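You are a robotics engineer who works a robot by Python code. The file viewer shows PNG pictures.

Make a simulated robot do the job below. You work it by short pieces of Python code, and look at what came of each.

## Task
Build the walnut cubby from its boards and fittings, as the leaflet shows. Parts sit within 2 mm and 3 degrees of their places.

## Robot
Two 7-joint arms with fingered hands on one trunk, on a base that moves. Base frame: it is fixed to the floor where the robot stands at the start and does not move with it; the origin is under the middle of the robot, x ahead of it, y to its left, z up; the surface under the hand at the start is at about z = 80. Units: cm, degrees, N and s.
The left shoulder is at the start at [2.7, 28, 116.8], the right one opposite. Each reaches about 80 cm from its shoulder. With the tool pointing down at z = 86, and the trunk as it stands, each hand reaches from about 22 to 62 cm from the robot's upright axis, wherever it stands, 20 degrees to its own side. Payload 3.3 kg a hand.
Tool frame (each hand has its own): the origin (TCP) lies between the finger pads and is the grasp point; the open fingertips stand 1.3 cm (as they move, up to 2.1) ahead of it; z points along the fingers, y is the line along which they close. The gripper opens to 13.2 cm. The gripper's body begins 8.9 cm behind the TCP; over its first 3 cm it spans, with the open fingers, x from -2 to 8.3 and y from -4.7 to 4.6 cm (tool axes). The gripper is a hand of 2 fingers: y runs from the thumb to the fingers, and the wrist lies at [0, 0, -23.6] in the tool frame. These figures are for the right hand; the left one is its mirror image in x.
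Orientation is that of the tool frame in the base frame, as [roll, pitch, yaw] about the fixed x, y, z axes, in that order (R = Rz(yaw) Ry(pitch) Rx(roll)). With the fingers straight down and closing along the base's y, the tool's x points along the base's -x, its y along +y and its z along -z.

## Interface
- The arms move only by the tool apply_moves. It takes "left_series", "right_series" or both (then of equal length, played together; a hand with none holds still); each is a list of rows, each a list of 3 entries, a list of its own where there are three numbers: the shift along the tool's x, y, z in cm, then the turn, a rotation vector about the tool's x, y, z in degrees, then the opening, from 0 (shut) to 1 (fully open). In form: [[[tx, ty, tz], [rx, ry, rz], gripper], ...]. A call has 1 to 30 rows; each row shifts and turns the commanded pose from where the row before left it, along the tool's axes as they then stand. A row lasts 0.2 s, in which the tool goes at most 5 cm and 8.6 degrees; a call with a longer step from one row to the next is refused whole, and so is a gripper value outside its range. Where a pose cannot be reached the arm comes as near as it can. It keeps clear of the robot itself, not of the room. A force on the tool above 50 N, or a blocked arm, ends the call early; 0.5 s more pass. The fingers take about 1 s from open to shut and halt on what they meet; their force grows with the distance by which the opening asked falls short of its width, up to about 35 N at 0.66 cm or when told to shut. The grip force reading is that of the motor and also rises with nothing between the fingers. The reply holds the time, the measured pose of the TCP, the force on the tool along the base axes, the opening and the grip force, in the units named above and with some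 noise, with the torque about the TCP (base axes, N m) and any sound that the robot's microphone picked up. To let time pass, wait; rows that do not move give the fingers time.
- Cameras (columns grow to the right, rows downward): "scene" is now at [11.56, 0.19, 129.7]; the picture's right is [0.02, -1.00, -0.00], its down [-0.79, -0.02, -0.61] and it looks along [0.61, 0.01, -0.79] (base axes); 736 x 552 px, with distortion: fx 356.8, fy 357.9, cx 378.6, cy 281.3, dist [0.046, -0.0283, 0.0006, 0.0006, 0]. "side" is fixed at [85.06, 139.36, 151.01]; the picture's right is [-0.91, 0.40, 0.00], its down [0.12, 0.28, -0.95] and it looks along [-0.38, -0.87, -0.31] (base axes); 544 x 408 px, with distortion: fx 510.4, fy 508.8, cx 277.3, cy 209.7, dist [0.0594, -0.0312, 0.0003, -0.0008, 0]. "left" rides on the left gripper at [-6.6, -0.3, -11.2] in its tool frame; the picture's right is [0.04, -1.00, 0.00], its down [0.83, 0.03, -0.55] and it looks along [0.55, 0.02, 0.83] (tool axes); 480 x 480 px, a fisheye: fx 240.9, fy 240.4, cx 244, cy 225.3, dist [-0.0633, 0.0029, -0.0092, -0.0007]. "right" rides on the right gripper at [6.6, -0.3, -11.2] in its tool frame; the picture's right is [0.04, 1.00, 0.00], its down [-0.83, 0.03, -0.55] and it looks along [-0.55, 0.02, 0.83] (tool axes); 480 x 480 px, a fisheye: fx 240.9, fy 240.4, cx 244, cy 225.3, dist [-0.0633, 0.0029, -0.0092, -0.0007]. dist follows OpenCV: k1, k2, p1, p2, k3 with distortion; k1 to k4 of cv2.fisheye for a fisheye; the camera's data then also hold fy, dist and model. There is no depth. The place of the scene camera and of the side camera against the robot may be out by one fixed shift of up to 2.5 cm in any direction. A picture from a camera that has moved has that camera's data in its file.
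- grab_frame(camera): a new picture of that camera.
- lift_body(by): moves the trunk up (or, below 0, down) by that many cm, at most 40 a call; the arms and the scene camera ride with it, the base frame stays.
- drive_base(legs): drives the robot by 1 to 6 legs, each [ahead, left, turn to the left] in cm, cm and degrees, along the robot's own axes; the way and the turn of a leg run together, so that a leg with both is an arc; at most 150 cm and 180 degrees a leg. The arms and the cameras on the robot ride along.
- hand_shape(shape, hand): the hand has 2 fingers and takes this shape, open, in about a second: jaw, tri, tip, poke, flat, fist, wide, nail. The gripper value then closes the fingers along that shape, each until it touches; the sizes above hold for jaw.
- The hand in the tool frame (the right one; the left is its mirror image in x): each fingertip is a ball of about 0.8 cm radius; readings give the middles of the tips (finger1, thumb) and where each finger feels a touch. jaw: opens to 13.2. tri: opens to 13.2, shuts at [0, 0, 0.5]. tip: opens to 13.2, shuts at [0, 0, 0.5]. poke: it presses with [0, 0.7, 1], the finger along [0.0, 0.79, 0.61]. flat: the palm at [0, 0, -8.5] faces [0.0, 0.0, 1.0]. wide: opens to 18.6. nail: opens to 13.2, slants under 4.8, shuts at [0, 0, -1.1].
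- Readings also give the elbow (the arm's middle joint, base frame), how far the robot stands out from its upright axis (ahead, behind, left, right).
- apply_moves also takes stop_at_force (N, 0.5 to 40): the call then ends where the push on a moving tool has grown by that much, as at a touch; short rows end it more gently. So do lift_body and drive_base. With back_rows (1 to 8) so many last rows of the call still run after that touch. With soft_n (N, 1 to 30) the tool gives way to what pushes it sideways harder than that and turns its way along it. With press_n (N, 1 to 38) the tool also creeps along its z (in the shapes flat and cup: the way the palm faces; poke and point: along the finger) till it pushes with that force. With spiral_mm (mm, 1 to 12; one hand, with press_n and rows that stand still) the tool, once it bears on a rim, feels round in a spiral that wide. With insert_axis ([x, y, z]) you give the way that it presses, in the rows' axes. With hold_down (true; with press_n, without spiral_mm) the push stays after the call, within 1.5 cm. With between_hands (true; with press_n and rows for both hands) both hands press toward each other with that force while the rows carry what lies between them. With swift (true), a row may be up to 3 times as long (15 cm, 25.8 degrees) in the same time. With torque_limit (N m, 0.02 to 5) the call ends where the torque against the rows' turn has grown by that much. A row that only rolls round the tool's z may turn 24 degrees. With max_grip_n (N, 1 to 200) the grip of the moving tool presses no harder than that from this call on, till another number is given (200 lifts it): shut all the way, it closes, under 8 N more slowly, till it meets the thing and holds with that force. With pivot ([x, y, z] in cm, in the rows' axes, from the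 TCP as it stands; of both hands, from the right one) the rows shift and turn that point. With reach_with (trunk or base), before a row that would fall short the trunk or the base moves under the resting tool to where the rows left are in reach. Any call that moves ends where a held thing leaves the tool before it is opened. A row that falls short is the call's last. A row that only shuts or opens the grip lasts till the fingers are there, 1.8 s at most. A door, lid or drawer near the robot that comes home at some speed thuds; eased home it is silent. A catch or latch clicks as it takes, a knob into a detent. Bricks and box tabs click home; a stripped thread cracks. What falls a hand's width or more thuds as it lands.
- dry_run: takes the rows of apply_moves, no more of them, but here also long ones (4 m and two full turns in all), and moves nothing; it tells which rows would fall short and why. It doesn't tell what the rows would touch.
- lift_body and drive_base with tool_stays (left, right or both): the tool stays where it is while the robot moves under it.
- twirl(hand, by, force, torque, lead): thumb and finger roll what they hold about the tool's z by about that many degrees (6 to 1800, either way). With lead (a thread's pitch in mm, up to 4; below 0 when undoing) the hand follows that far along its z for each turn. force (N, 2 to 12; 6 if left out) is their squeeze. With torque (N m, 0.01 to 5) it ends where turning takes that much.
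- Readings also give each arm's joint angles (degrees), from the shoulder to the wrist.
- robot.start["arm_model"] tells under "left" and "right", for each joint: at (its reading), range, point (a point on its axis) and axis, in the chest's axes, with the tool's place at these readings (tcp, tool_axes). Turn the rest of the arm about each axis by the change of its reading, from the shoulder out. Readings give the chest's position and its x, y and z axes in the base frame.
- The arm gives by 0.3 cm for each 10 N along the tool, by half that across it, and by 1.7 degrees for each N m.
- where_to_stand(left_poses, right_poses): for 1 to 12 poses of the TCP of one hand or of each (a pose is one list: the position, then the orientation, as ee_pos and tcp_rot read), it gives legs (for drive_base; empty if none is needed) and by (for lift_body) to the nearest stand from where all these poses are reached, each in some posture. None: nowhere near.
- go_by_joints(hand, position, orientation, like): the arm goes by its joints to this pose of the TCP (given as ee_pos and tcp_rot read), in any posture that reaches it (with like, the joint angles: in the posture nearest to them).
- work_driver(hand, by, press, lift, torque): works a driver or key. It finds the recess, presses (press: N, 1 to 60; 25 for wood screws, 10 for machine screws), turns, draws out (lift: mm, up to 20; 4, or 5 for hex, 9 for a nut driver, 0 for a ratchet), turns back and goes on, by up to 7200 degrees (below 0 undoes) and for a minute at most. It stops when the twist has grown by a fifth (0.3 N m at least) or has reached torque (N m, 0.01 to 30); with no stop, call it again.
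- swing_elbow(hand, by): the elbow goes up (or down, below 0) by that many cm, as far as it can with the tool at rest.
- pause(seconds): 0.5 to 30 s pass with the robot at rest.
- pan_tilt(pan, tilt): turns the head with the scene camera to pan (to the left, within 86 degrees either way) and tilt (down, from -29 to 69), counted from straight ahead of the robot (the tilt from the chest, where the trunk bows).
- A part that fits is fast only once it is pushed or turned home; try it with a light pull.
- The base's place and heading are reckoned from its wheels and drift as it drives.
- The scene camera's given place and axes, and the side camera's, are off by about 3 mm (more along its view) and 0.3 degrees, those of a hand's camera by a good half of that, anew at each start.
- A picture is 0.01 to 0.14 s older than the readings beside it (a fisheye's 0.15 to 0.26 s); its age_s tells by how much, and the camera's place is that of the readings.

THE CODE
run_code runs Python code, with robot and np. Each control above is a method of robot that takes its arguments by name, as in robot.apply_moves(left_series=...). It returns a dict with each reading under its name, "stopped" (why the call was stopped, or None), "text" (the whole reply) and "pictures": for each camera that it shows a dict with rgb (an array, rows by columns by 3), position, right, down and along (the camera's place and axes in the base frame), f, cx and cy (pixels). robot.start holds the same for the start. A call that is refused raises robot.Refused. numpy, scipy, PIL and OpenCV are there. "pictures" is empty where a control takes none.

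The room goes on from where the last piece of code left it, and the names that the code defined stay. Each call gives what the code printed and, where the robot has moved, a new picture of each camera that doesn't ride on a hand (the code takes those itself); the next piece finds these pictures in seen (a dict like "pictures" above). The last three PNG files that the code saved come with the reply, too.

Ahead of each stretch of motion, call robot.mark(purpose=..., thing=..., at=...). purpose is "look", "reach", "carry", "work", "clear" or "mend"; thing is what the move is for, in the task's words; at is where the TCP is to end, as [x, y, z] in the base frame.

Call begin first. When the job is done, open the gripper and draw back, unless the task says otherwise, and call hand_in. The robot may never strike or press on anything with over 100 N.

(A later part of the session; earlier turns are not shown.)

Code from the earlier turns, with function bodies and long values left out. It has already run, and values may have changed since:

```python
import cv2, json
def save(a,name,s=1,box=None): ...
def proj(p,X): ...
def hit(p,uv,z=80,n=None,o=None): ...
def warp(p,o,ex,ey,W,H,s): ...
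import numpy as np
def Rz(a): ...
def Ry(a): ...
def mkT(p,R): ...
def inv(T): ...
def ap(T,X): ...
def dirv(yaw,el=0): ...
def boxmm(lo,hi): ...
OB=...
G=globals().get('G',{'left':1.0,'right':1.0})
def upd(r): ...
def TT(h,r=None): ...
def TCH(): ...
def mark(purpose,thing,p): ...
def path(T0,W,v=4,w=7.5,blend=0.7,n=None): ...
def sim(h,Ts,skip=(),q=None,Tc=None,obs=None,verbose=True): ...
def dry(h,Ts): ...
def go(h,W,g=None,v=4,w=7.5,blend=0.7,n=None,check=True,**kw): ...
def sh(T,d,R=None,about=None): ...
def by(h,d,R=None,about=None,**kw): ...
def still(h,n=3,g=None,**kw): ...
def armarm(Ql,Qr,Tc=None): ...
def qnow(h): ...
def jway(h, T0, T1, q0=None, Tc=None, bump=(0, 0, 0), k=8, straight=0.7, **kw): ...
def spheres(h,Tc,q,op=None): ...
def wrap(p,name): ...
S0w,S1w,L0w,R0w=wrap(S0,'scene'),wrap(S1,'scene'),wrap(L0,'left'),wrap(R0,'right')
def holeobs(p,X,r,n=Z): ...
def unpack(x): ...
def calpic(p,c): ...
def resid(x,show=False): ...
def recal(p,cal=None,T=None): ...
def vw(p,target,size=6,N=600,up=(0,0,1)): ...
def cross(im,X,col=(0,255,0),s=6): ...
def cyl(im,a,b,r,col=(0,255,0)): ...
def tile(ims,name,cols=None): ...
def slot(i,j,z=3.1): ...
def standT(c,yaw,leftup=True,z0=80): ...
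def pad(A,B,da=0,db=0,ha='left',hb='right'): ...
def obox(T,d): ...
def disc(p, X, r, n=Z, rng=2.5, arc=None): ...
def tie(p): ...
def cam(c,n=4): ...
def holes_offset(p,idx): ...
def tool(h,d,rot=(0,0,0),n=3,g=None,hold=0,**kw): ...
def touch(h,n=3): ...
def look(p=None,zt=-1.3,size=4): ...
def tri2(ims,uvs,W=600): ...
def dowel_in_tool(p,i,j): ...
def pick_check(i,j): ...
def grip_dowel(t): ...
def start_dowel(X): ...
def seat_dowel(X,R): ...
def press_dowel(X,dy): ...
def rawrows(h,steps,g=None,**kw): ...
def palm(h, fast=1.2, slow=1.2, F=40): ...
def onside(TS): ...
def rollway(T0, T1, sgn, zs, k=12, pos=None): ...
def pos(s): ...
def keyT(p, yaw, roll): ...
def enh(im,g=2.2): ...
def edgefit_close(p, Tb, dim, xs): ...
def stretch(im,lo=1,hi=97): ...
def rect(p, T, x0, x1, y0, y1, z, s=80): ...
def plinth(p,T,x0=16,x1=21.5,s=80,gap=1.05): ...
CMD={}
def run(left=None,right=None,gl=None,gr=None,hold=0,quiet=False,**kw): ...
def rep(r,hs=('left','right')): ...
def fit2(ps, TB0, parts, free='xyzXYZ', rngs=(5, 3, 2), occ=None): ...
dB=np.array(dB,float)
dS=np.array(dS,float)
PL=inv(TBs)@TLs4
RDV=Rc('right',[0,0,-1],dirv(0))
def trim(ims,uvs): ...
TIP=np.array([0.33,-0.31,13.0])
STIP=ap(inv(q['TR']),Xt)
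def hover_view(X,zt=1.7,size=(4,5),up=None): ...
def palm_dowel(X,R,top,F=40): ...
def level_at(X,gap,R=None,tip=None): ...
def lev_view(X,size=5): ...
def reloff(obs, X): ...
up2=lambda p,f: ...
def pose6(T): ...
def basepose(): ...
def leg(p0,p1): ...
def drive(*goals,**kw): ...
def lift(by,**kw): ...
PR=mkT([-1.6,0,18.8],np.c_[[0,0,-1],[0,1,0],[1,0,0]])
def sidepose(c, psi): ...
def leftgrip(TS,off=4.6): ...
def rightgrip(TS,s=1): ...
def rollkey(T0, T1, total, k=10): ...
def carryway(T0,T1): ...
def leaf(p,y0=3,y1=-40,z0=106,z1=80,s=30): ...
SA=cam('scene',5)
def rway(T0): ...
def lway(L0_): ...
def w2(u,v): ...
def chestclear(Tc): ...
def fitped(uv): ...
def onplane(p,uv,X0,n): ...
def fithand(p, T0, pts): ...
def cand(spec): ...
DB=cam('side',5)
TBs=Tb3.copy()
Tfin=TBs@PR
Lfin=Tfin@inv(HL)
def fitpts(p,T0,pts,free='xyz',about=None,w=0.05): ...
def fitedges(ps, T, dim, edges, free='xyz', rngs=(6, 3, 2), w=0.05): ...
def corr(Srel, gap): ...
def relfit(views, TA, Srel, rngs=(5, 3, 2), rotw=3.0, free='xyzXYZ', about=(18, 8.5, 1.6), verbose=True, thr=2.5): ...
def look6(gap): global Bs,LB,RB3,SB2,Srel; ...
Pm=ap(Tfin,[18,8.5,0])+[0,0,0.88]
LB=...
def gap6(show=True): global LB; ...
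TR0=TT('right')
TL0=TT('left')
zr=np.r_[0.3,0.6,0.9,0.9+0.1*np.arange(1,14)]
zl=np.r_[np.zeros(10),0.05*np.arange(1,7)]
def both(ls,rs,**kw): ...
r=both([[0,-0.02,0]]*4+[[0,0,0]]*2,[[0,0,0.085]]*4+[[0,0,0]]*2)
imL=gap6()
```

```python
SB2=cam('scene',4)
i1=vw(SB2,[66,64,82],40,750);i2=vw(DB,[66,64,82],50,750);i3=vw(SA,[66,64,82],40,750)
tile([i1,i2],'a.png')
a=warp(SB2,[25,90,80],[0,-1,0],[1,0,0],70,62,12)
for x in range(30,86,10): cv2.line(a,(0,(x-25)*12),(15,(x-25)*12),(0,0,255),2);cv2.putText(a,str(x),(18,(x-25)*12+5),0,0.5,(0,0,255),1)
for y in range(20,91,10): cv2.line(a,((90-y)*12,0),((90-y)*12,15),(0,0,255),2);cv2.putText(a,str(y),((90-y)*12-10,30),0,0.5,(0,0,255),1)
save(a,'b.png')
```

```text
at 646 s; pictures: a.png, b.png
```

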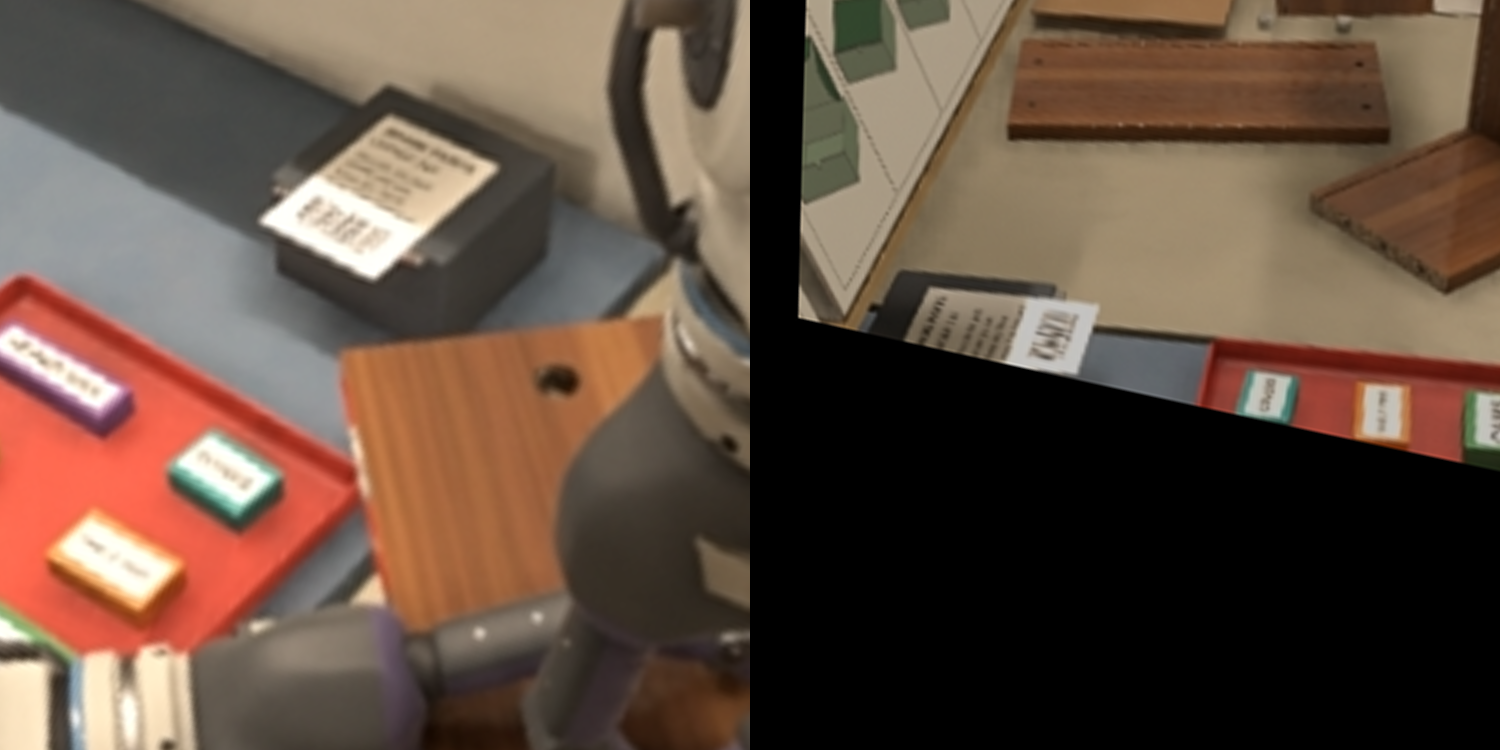

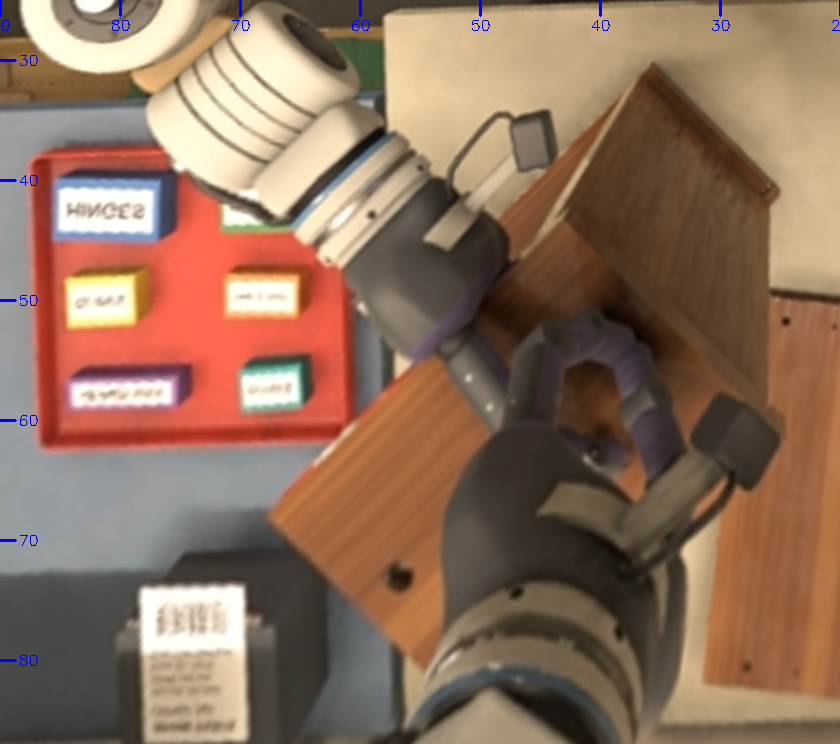

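```python
OB['side']=obox(Tfin,dS);OB['printer']=boxmm([68,63,80],[83,76,87]);OB['tray']=boxmm([37,60.5,80],[62,87,83.5])
print(RDV,TIP,STIP)
T0=TT('right');Tup=sh(T0,[0,0,5.5]);Td=mkT([56.4,-23.65,106.5],RDV)
W=[Tup]+jway('right',Tup,Td,bump=(3,0,3))
B7=path(T0,W,w=8,blend=0.5);Qr,_,c_=sim('right',B7);print(Qr.round()[::3],c_.round(1));armarm(np.repeat(qnow('left')[None],len(Qr),0),Qr)
print(np.array([t[:3,3] for t in B7])[::2].round(1).tolist());print(dry('right',B7))
sim('right',[mkT([56.4,-23.65,93.5],RDV)],q=Qr[-1],skip=('drv',));
```

```text
[[ 1.  0.  0.]
 [ 0. -1.  0.]
 [ 0.  0. -1.]] [ 0.33 -0.31 13.  ] [ 0.42 -0.35 16.4 ]
sim right n 21 err 0.0@18 clear 5.8 side@0 margin 1 j3@17 qend [ 128.   75. -146.   70.  -75.   15. -162.]
[[ 117.   -3. -113.   97.  -63.   24.   81.]
 [ 125.   10. -114.  106.  -62.   25.   63.]
 [ 130.   28. -123.  114.  -59.   20.   29.]
 [ 136.   43. -135.  115.  -60.   17.  -11.]
 [ 141.   56. -146.  110.  -63.   15.  -54.]
 [ 139.   69. -146.   98.  -73.   12.  -99.]
 [ 133.   75. -146.   80.  -76.   12. -144.]] [ 5.8  8.7 10.  10.4 10.5 10.7 11.5 13.4 15.8 14.6 13.5 13.2 13.2 13.1 13.  12.9 11.3  9.9  8.7  7.8  7.3]
arm-arm 3.2@0
[[36.2, 32.3, 112.5], [38.2, 30.2, 116.7], [42.6, 25.2, 117.3], [46.8, 19.6, 117.5], [50.6, 13.5, 117.3], [53.6, 7.0, 116.4], [55.7, 0.2, 115.0], [56.9, -6.6, 113.0], [57.2, -13.3, 110.7], [56.9, -19.6, 108.2], [56.4, -23.6, 106.5]]
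every row is in reach
right fingertips at the last pose, as now bent (base frame): [[50.8, -35.5, 104.8], [51.1, -34.5, 104.9]]
sim right n 1 err 0.0@0 clear 1.0 green@0 margin 1 j3@0 qend [  95.   68. -146.   63.  -42.   22. -150.]
at 646 s; pictures: scene, side
```

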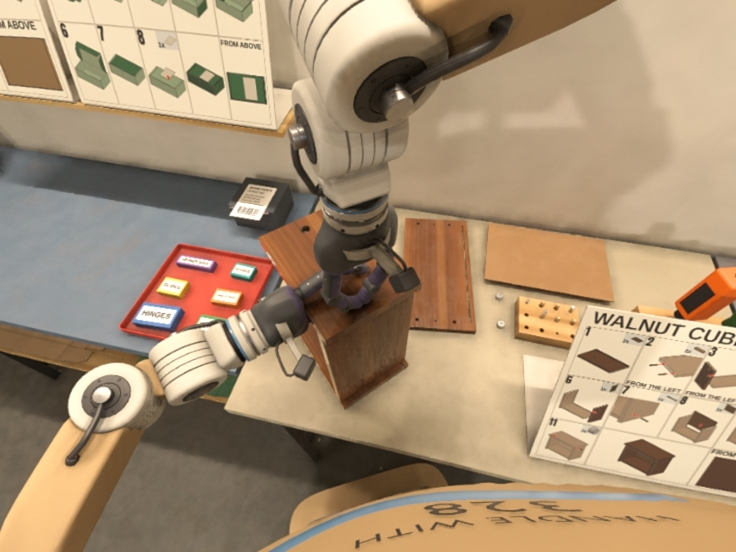

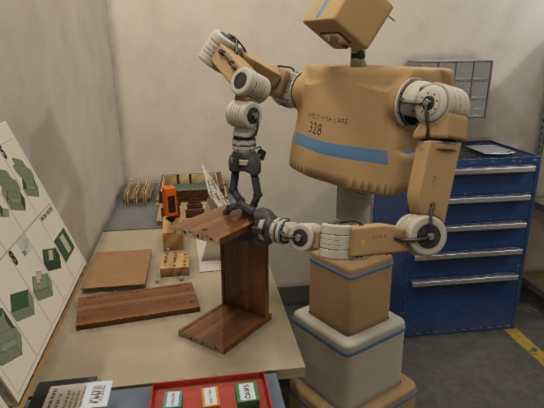

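```python
mark("clear","right side board",Tup[:3,3])
CMD['right']=sh(TR0,[0,0,-3.64]);TL1=TT('left')
r=run(right=path(CMD['right'],[Tup],n=5),left=[TL1]*5,gl=[0,0,0.26,0.26,0.26],gr=[0,0,0.2,0.43,0.43])
Lnew=sh(TL1,4.35*dirv(45)+0.25*dirv(135)+[0,0,0.08]);Lnew[:3,:3]=Lfin[:3,:3]
mark("reach","electric driver",[56.4,-23.65,93.5])
T0=TT('right');B7=path(T0,jway('right',T0,Td,bump=(3,0,3)),w=8,blend=0.5)
r=run(right=B7,left=path(TT('left'),[Lnew],n=6),gr=0.43)
RB3=cam('right',4);SB2=cam('scene',4)
PARTS_U=[(np.eye(4),dB),(PL,dS),(PR,dS)]
Tb4=fit2([SB2],TBs,PARTS_U,free='xyZ')
Tf4=fit2([SB2],Tb4@PR,[(np.eye(4),dS)],rngs=(3,2));print(inv(Tb4@PR)@Tf4)
X=hit(RB3,proj(RB3,np.array([56.45,-23.6,102.4])),102.4)
im=vw(RB3,[56.45,-23.6,102.4],9,700,up=(1,0,0));cross(im,[56.45,-23.6,102.4]);im2=vw(SB2,ap(Tb4@PR,[17,8,0]),18,700);cross(im2,ap(Tb4@PR,[18,8.5,0]))
tile([im,im2],'a.png')
```

```text
t 647.6 stopped: None chest z 137.48 {}
  left p [ 40.98  33.68 108.82] z [0.695, -0.719, 0.002] y [-0.043, -0.039, 0.998] F [-2.2  0.3  0.7] M [ 0.   -0.02  0.01] open 3.39 gf 0.0 tips [[-0.07, 2.55, 0.52], [-0.03, -2.63, 0.48]] q [12, 10, -27, 91, -44, 5, 12]
  right p [ 36.23  32.42 116.61] z [-0.001, 0.009, -1.0] y [-0.705, 0.709, 0.007] F [-0.8 -0.8 -0.6] M [ 0.03  0.03 -0.02] open 5.67 gf 0.0 tips [[0.01, 3.52, 0.48], [-0.01, -3.74, 0.52]] q [123, -2, -110, 98, -64, 29, 81]
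t 652.7 stopped: None chest z 137.22 {}
  left p [ 43.94  37.06 109.06] z [0.701, -0.713, 0.002] y [0.0, 0.002, 1.0] F [0.2 0.6 0.1] M [-0.03 -0.01 -0.01] open 3.39 gf 0.0 tips [[-0.07, 2.55, 0.52], [-0.01, -2.54, 0.55]] q [19, 11, -25, 83, -47, 9, 16]
  right p [ 56.52 -23.77 106.24] z [0.003, 0.002, -1.0] y [-0.002, -1.0, -0.002] F [-0.7 -0.2  0.5] M [-0.01 -0.    0.01] open 5.68 gf 0.1 tips [[0.01, 3.52, 0.48], [-0.01, -3.74, 0.52]] q [128, 78, -142, 72, -79, 11, -163]
fit2 n 237 mad 0.13 shift [0.   0.03 0.  ] turn [ 0.    0.   -0.09]
fit2 n 119 mad 0.07 shift [-0.06 -0.03  0.08] turn [0.23 0.29 0.19]
[[ 1.    0.    0.    0.04]
 [-0.    1.    0.01  0.05]
 [-0.   -0.01  1.   -0.03]
 [ 0.    0.    0.    1.  ]]
at 653 s; pictures: scene, side, a.png
```

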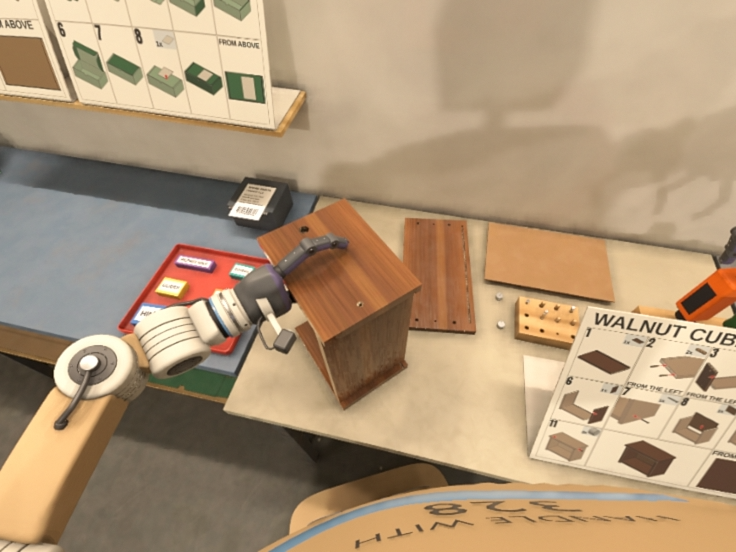

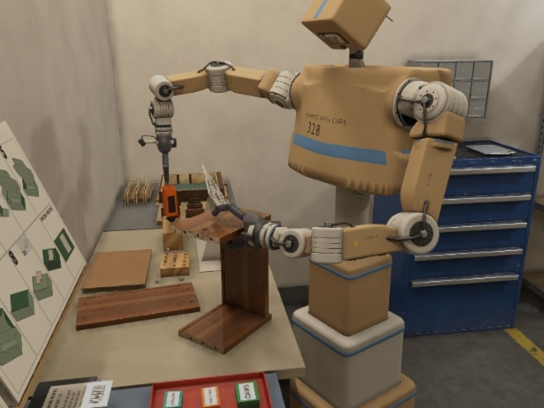

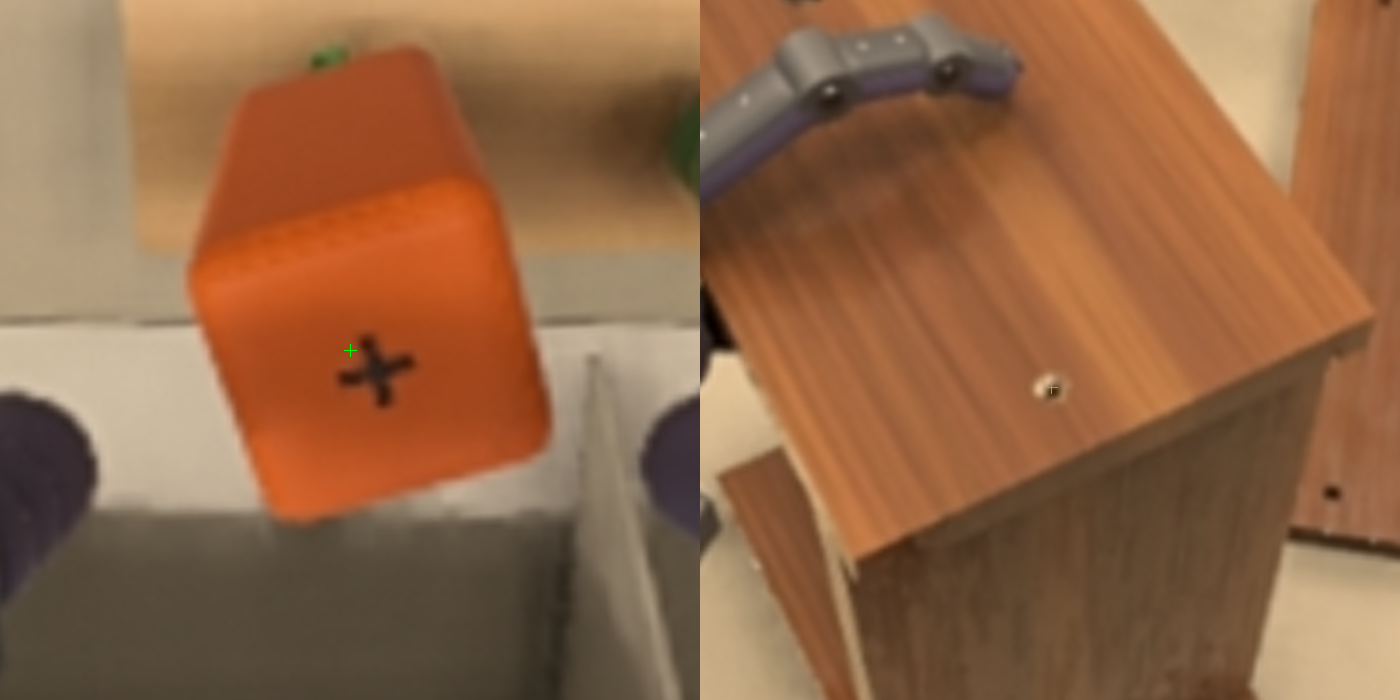

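```python
TBs=Tb4.copy();Tfin=TBs@PR
Xd=hit(im,(375,370),102.4);e1=hit(im,(215,255),102.3);e2=hit(im,(465,185),102.3);yawd=np.degrees(np.arctan2(*(e2-e1)[[1,0]]))+90;print(Xd,yawd)
im0=vw(R0w,[56.45,-23.6,102.4],12,500,up=(1,0,0));save(im0['rgb'],'c.png')
RD2=Rz(min(yawd,10))@RDV;Tg=mkT([Xd[0]-0.05,Xd[1],93.2],RD2)
Ts=path(TT('right'),[sh(Tg,[0,0,11.5]),sh(Tg,[0,0,1.6])],v=3,blend=0.3);print(dry('right',Ts+[Tg]));sim('right',Ts+[Tg],skip=('drv',))
r=run(right=Ts,quiet=True)
r=go('right',Tg,v=0.4,stop_at_force=4,check=False)
save(up2(cam('right',2),1.6),'b.png')
```

```text
[ 56.17 -23.92 102.4 ] 16.144705586472313
every row is in reach
right fingertips at the last pose, as now bent (base frame): [[50.0, -38.7, 92.8], [50.3, -31.4, 92.8]]
sim right n 8 err 0.0@3 clear 0.3 green@6 margin 1 j7@2 qend [  95.   70. -144.   66.  -44.   20. -161.]
t 656.8 stopped: stopped in row 6 (right hand): the force on the tool changed by as much as was asked; the commanded pose now lies on the row's line, as far along as the tool got chest z 137.01 {'right_touch': [[-0.24, 2.12, -8.66], None]}
  right p [ 56.09 -23.99  93.55] z [0.004, -0.005, -1.0] y [0.175, -0.984, 0.005] F [ 0.2 -0.1  2.8] M [0.03 0.03 0.05] open 5.68 gf 0.1 tips [[0.01, 3.52, 0.48], [-0.01, -3.74, 0.52]] q [91, 73, -133, 66, -51, 16, -166]
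at 658 s; pictures: scene, side, c.png, b.png
```

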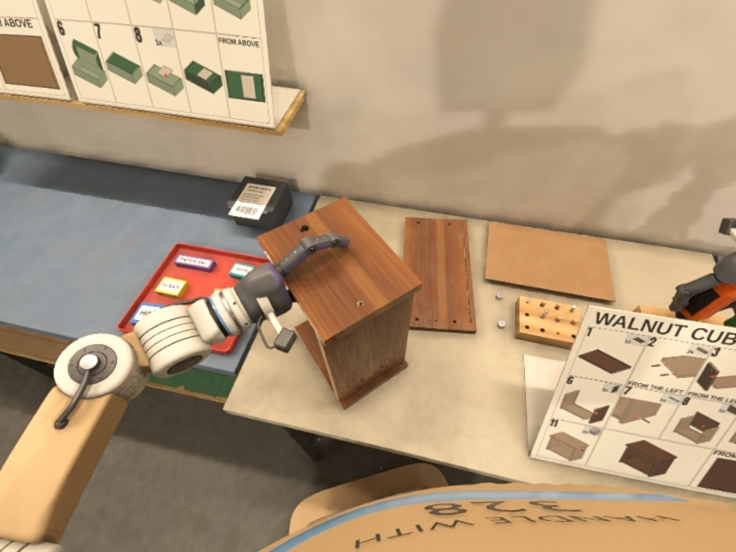

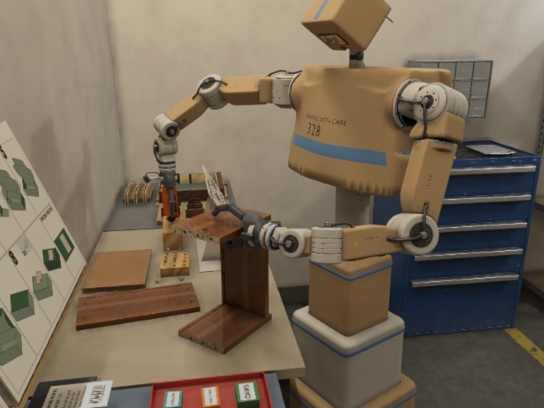

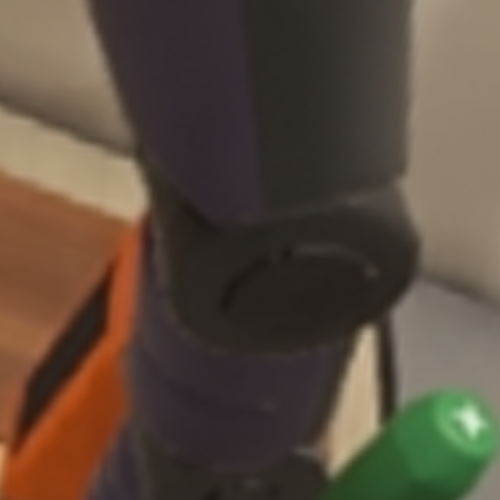

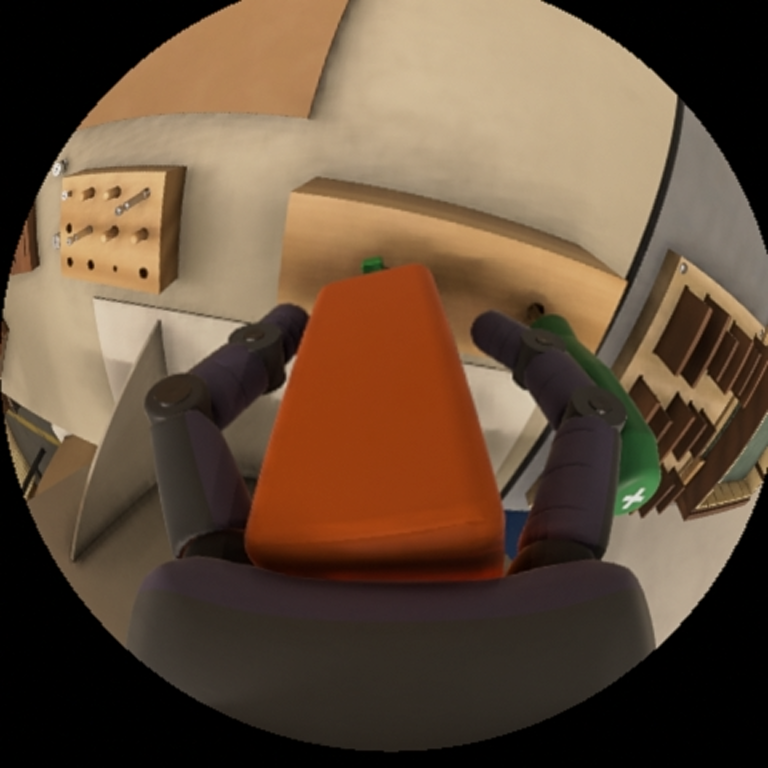

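```python
r=by('right',[0.12,0.22,0],n=1,check=False,quiet=True)
r=still('right',1,g=0,max_grip_n=200)
mark("carry","electric driver",slot(2,0,3.8)+[0,0,13.6])
Tpick=TT('right')
r=by('right',[0,0,10.5],v=2.5,check=False,stop_at_force=15)
RB3=cam('right',4);SB2=cam('scene',3);DB=cam('side',3);T=TT('right')
ims=[vw(RB3,ap(T,[0,0,11]),8,600,up=T[:3,0]),vw(DB,ap(T,[0,0,8]),24,600)]
for im in ims: cross(im,ap(T,[0,0,13.0]))
tile(ims,'a.png');save(up2(RB3,1.6),'b.png');print(slot(2,0,3.8))
```

```text
t 661.4 stopped: None chest z 137.01 {'left_mean force': [-0.37, -0.04, -0.11], 'right_mean force': [-0.05, 0.32, 2.51], 'right_touch': [[-0.08, 1.96, 0.29], [0.05, -2.34, 0.35]]}
  right p [ 56.22 -23.73  93.59] z [0.004, -0.001, -1.0] y [0.174, -0.985, 0.002] F [-0.2  0.3  1.7] M [ 0.11 -0.01 -0.02] open 4.17 gf 34.8 tips [[-0.03, 2.56, 0.25], [-0.07, -2.8, 0.33]] q [91, 73, -133, 66, -51, 16, -166]
t 666.5 stopped: None chest z 136.92 {'right_touch': [[-0.16, 1.98, 0.26], [0.05, -2.31, 0.3]]}
  right p [ 56.47 -23.69 103.97] z [0.004, -0.003, -1.0] y [0.174, -0.985, 0.003] F [ 0.3  0.1 -2.5] M [-0.   -0.03  0.  ] open 4.17 gf 34.8 tips [[-0.03, 2.56, 0.25], [-0.07, -2.8, 0.33]] q [121, 79, -137, 72, -76, 10, -172]
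[58.47  1.69 83.8 ]
at 666 s; pictures: scene, side, a.png, b.png
```

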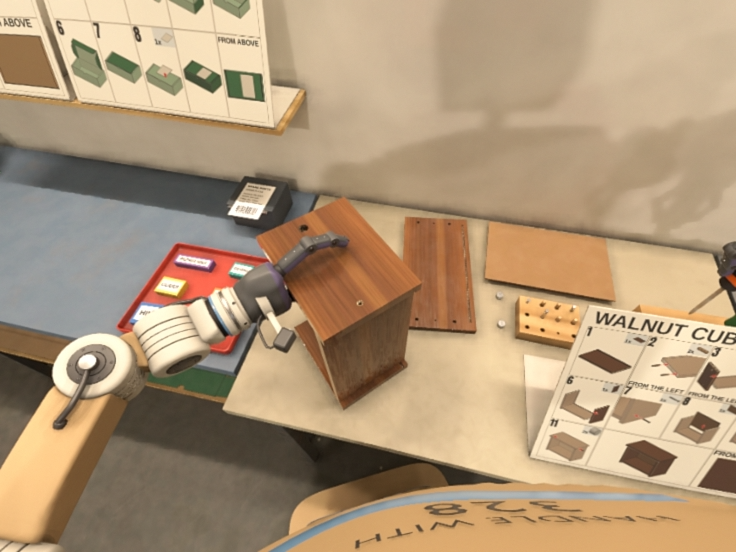

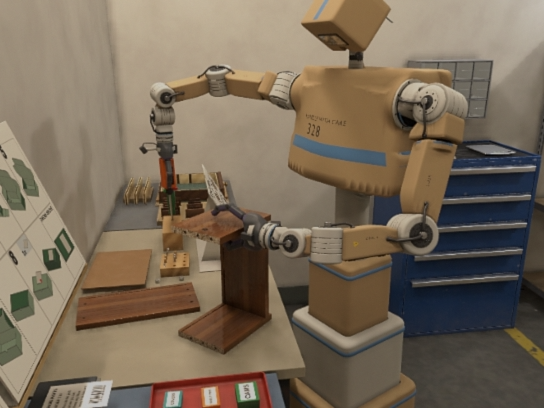

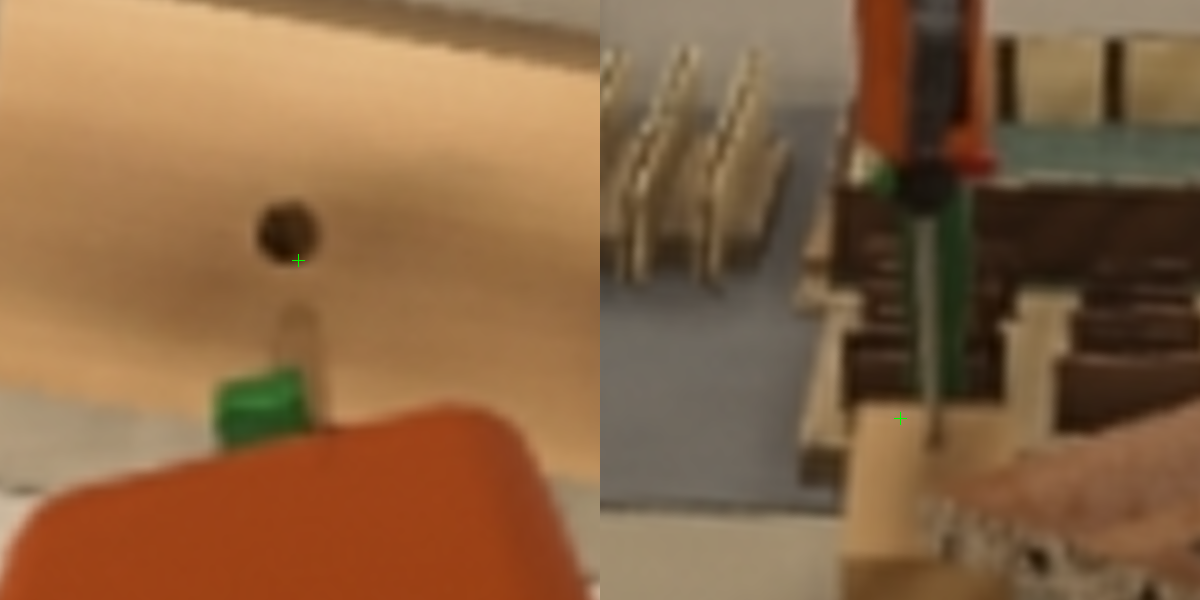

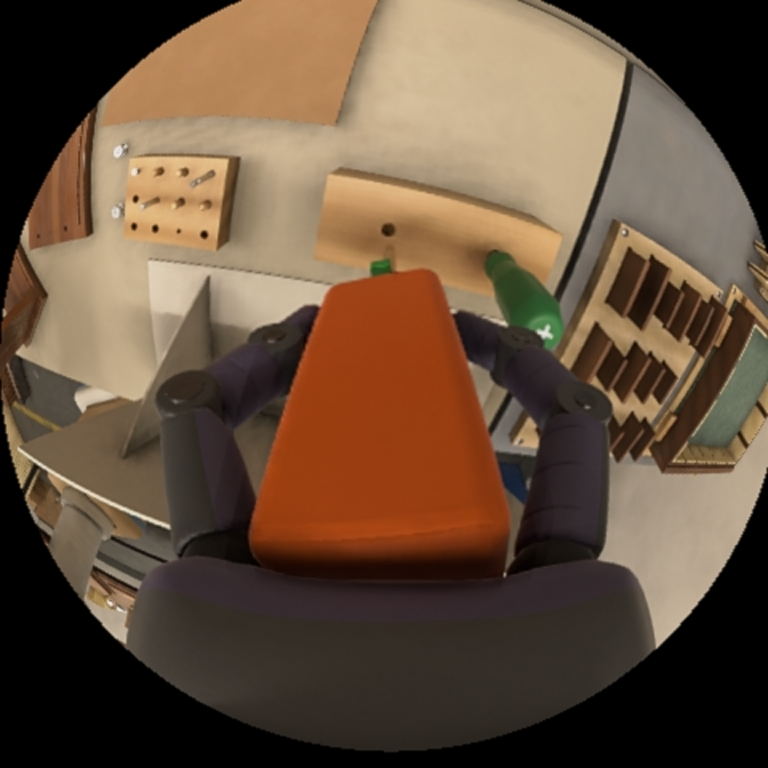

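```python
tip0=np.array([-0.6,0.0,13.0]);Xs=slot(2,0,3.8)
RD3=Rz(-8)@RDV@Ry(1.2)
Th=mkT(Xs+[0,0,1.3]-RD3@tip0,RD3)
mark("reach","screw",Th[:3,3])
r=go('right',[sh(TT('right'),[0.5,6,0.3]),sh(Th,[0,-3,4]),Th],blend=0.6,hold=1)
RB3=cam('right',5);SB2=cam('scene',5);T=TT('right')
ims=[vw(RB3,Xs+[0,0,1],6,700,up=T[:3,0]),vw(SB2,Xs+[0,0,1],8,700)]
for im in ims: cross(im,ap(T,tip0),s=4);cross(im,Xs,(255,0,0),4)
tile(ims,'a.png')
```

```text
t 668.7 stopped: None chest z 136.75 {'right_touch': [[-0.12, 2.09, 0.38], [0.09, -2.3, 0.27]]}
  right p [58.53  1.69 98.14] z [0.019, 0.001, -1.0] y [-0.139, -0.99, -0.003] F [ 0.6 -0.2 -3.1] M [ 0.01 -0.01 -0.01] open 4.13 gf 35.4 tips [[-0.03, 2.56, 0.25], [-0.07, -2.8, 0.33]] q [98, 48, -125, 84, -61, 7, -110]
at 669 s; pictures: scene, side, a.png
```

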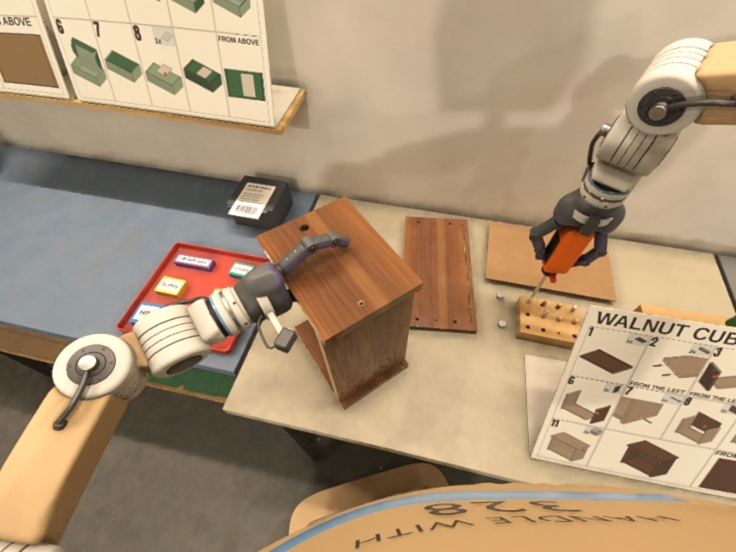

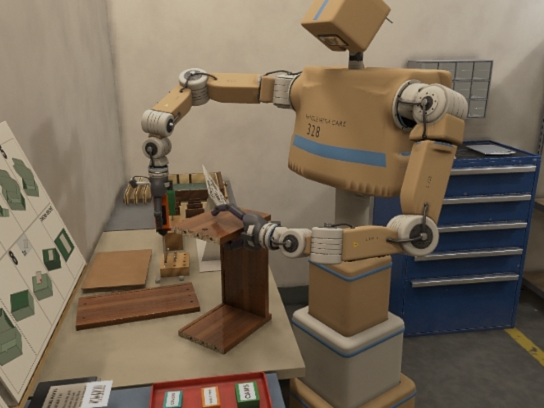

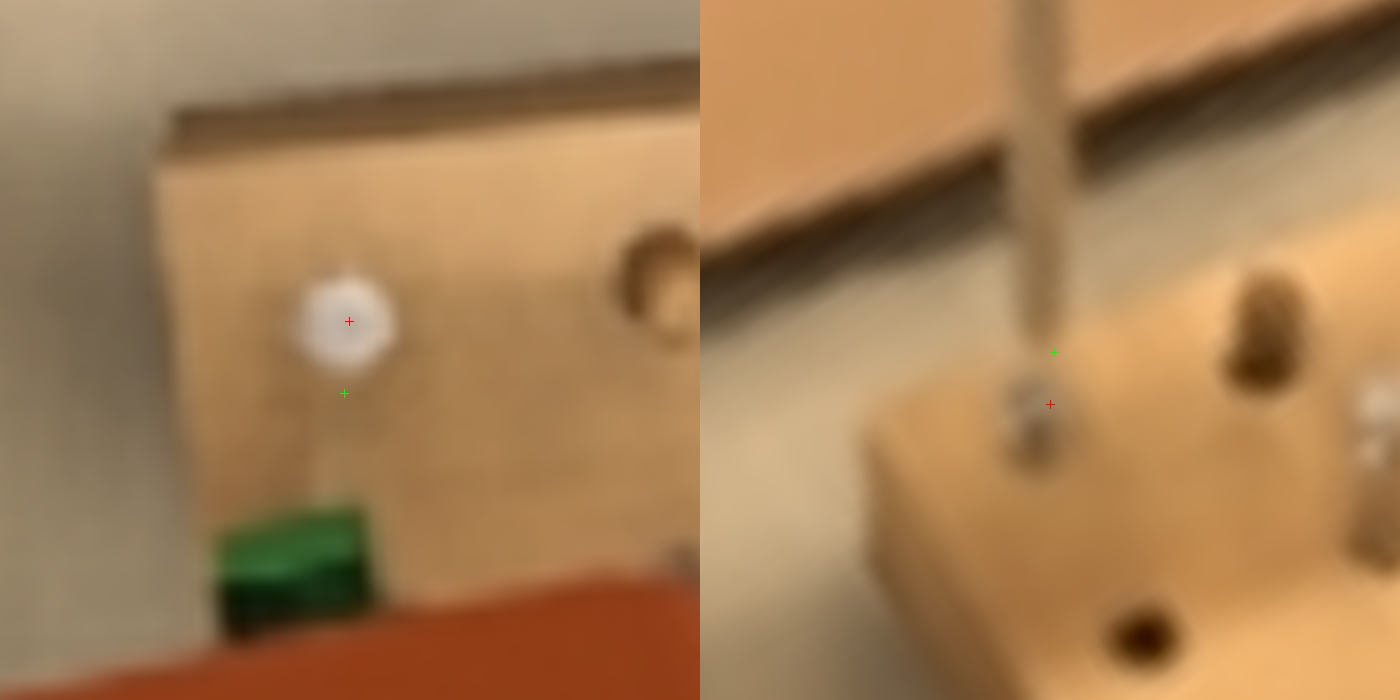

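```python
RB3=cam('right',12);SB2=cam('scene',12);DB=cam('side',12)
ims=[vw(RB3,Xs+[0,0,1],4,500,up=T[:3,0]),vw(SB2,Xs+[0,0,1.5],6,500),vw(DB,Xs+[0,0,2.5],9,500)]
out=[]
for im in ims:
    a=im['rgb'].astype(float);m=np.median(a.reshape(-1,3),0);b=np.clip((a-m)*3.5+128,0,255).astype(np.uint8);i2=dict(im);i2['rgb']=np.ascontiguousarray(b)
    cross(i2,ap(T,tip0),s=4);cross(i2,Xs,(255,0,0),4);out.append(i2)
tile(out,'a.png')
```

```text
at 669 s; pictures: a.png
```

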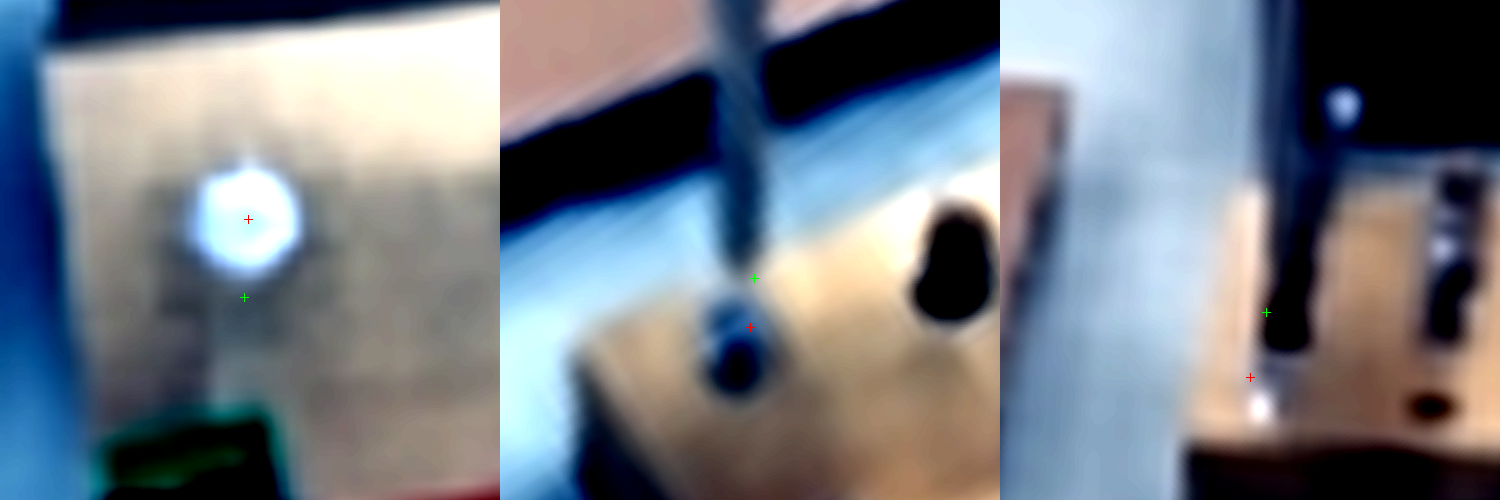

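```python
d=reloff([(ims[0],(243,298),(246,219)),(ims[1],(241,276),(238,329))],Xs+[0,0,0.6]);print('model',Xs-ap(T,tip0))
d=(d+(Xs-ap(T,tip0)))/2
r=by('right',d+[0,0,0.55],n=3,check=False,hold=1)
RB3=cam('right',8);SB2=cam('scene',8);T=TT('right');print(Xs-ap(T,tip0))
mark("work","screw",T[:3,3])
r=upd(robot.work_driver(hand='right',by=360,press=5,lift=20));rep(r,'right');print(r['text'][-700:])
RB3=cam('right',6);SB2=cam('scene',6);DB=cam('side',6);T=TT('right')
ims=[vw(RB3,Xs+[0,0,1],7,500,up=T[:3,0]),vw(SB2,Xs+[0,0,1.5],9,500),vw(DB,Xs+[0,0,2.5],12,500)];tile(ims,'a.png')
```

```text
offset [ 0.28 -0.1  -1.41] res [ 0.01  0.   -0.01  0.  ]
model [ 0.28 -0.09 -1.33]
t 669.6 stopped: None chest z 136.75 {'right_touch': [[-0.16, 2.1, 0.33], [0.1, -2.22, 0.33]]}
  right p [58.75  1.6  97.31] z [0.017, -0.002, -1.0] y [-0.139, -0.99, -0.0] F [-0.2  0.1 -2.5] M [ 0.   -0.05  0.03] open 4.13 gf 35.2 tips [[-0.03, 2.56, 0.25], [-0.07, -2.8, 0.33]] q [96, 47, -125, 82, -60, 7, -111]
[ 0.09  0.03 -0.5 ]
t 709.4 stopped: None chest z 136.75 {'left_mean force': [-0.04, 0.05, 0.08], 'right_mean force': [0.03, 0.13, -3.09], 'right_touch': [[-0.14, 2.02, 0.3], [0.13, -2.22, 0.37]], 'turned': 0.0}
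  right p [58.08  1.71 98.74] z [0.022, -0.057, -0.998] y [-0.961, -0.276, -0.005] F [ 0.5  0.  -3.3] M [ 0.02 -0.01 -0.03] open 4.12 gf 34.9 tips [[-0.03, 2.56, 0.25], [-0.05, -2.76, 0.37]] q [91, 48, -111, 83, -72, 0, -45]
179.7, -3.5, -86.0]
right_wrist_force: [0.5, -0.1, -3.3]
right_mean force: [0.03, 0.13, -3.09]
right_ft_torque: [0.02, -0.01, -0.03]
right_opening: 4.12
right_grip_force: 34.9
right_shape: jaw
right_fingertips: [[-0.03, 2.56, 0.25], [-0.05, -2.76, 0.37]]
right_touch: [[-0.14, 2.02, 0.3], [0.13, -2.22, 0.37]]
right_joint angles: [91.1, 48.2, -110.8, 83.3, -72.3, 0.1, -45.3]
right_elbow: [42.09, -20.5, 136.39]
trunk travel left (down, up): [-65.0, 11.1]
robot x, y, heading: [8.49, 20.71, 13.6]
stands out: [47.7, 30.1, 38.7, 55.2]
chest position: [8.85, 20.71, 136.75]
chest axes: [[0.9733, 0.2293, -0.0057], [-0.2293, 0.9733, 0.0014], [0.0059, 0.0, 1.0]]
head pan, tilt: [-15.0, 55.0]
turned: 0.0
at 709 s; pictures: scene, side, a.png
```

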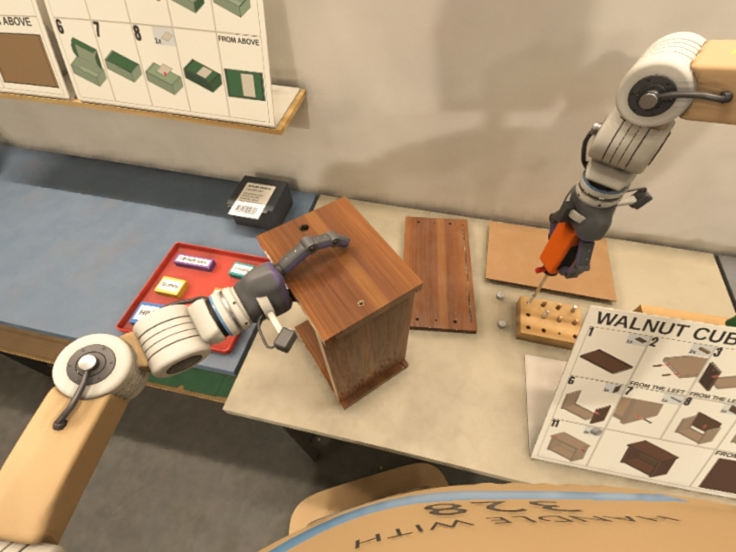

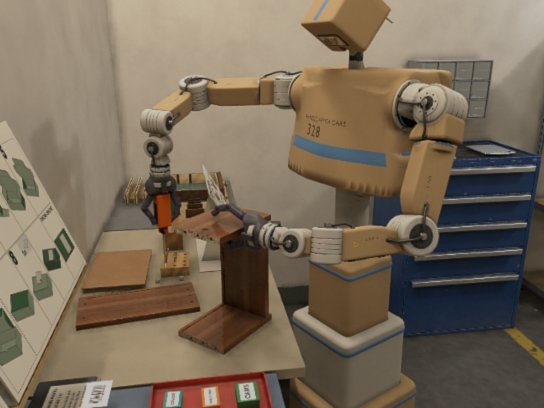

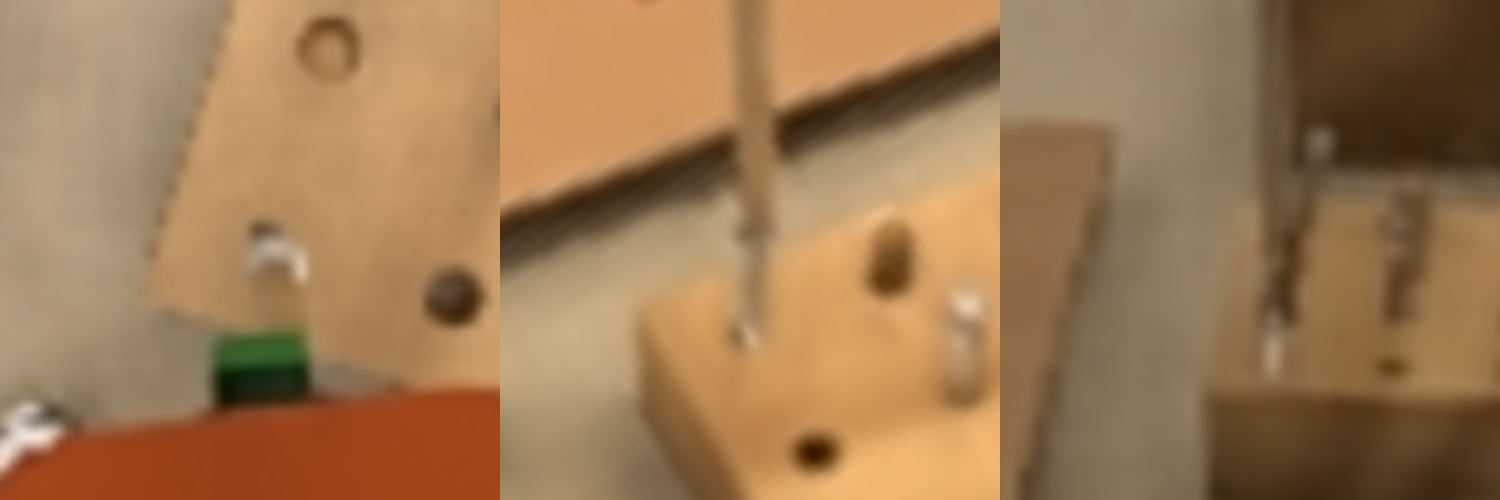

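```python
mark("carry","screw",ap(Tfin,[18,8.5,0])+[0,0,17])
r=by('right',[0,0.05,4.5],v=1.2,check=False)
RB3=cam('right',8);SB2=cam('scene',8);DB=cam('side',8);T=TT('right')
ims=[vw(RB3,ap(T,[0,0,14]),6,500,up=T[:3,0]),vw(SB2,ap(T,[0,0,12]),12,500),vw(DB,ap(T,[0,0,12]),14,500)]
for im in ims: cross(im,ap(T,[0,0,16.4]),s=4)
tile(ims,'a.png')
```

```text
t 711.2 stopped: None chest z 136.71 {'right_touch': [[-0.13, 2.13, 0.36], [0.15, -2.2, 0.3]]}
  right p [ 58.07   1.8  103.31] z [0.022, -0.057, -0.998] y [-0.961, -0.276, -0.005] F [ 0.8 -0.2 -2.6] M [ 0.    0.   -0.01] open 4.12 gf 35.1 tips [[-0.03, 2.56, 0.25], [-0.05, -2.76, 0.37]] q [102, 48, -118, 88, -74, 6, -42]
at 711 s; pictures: scene, side, a.png
```

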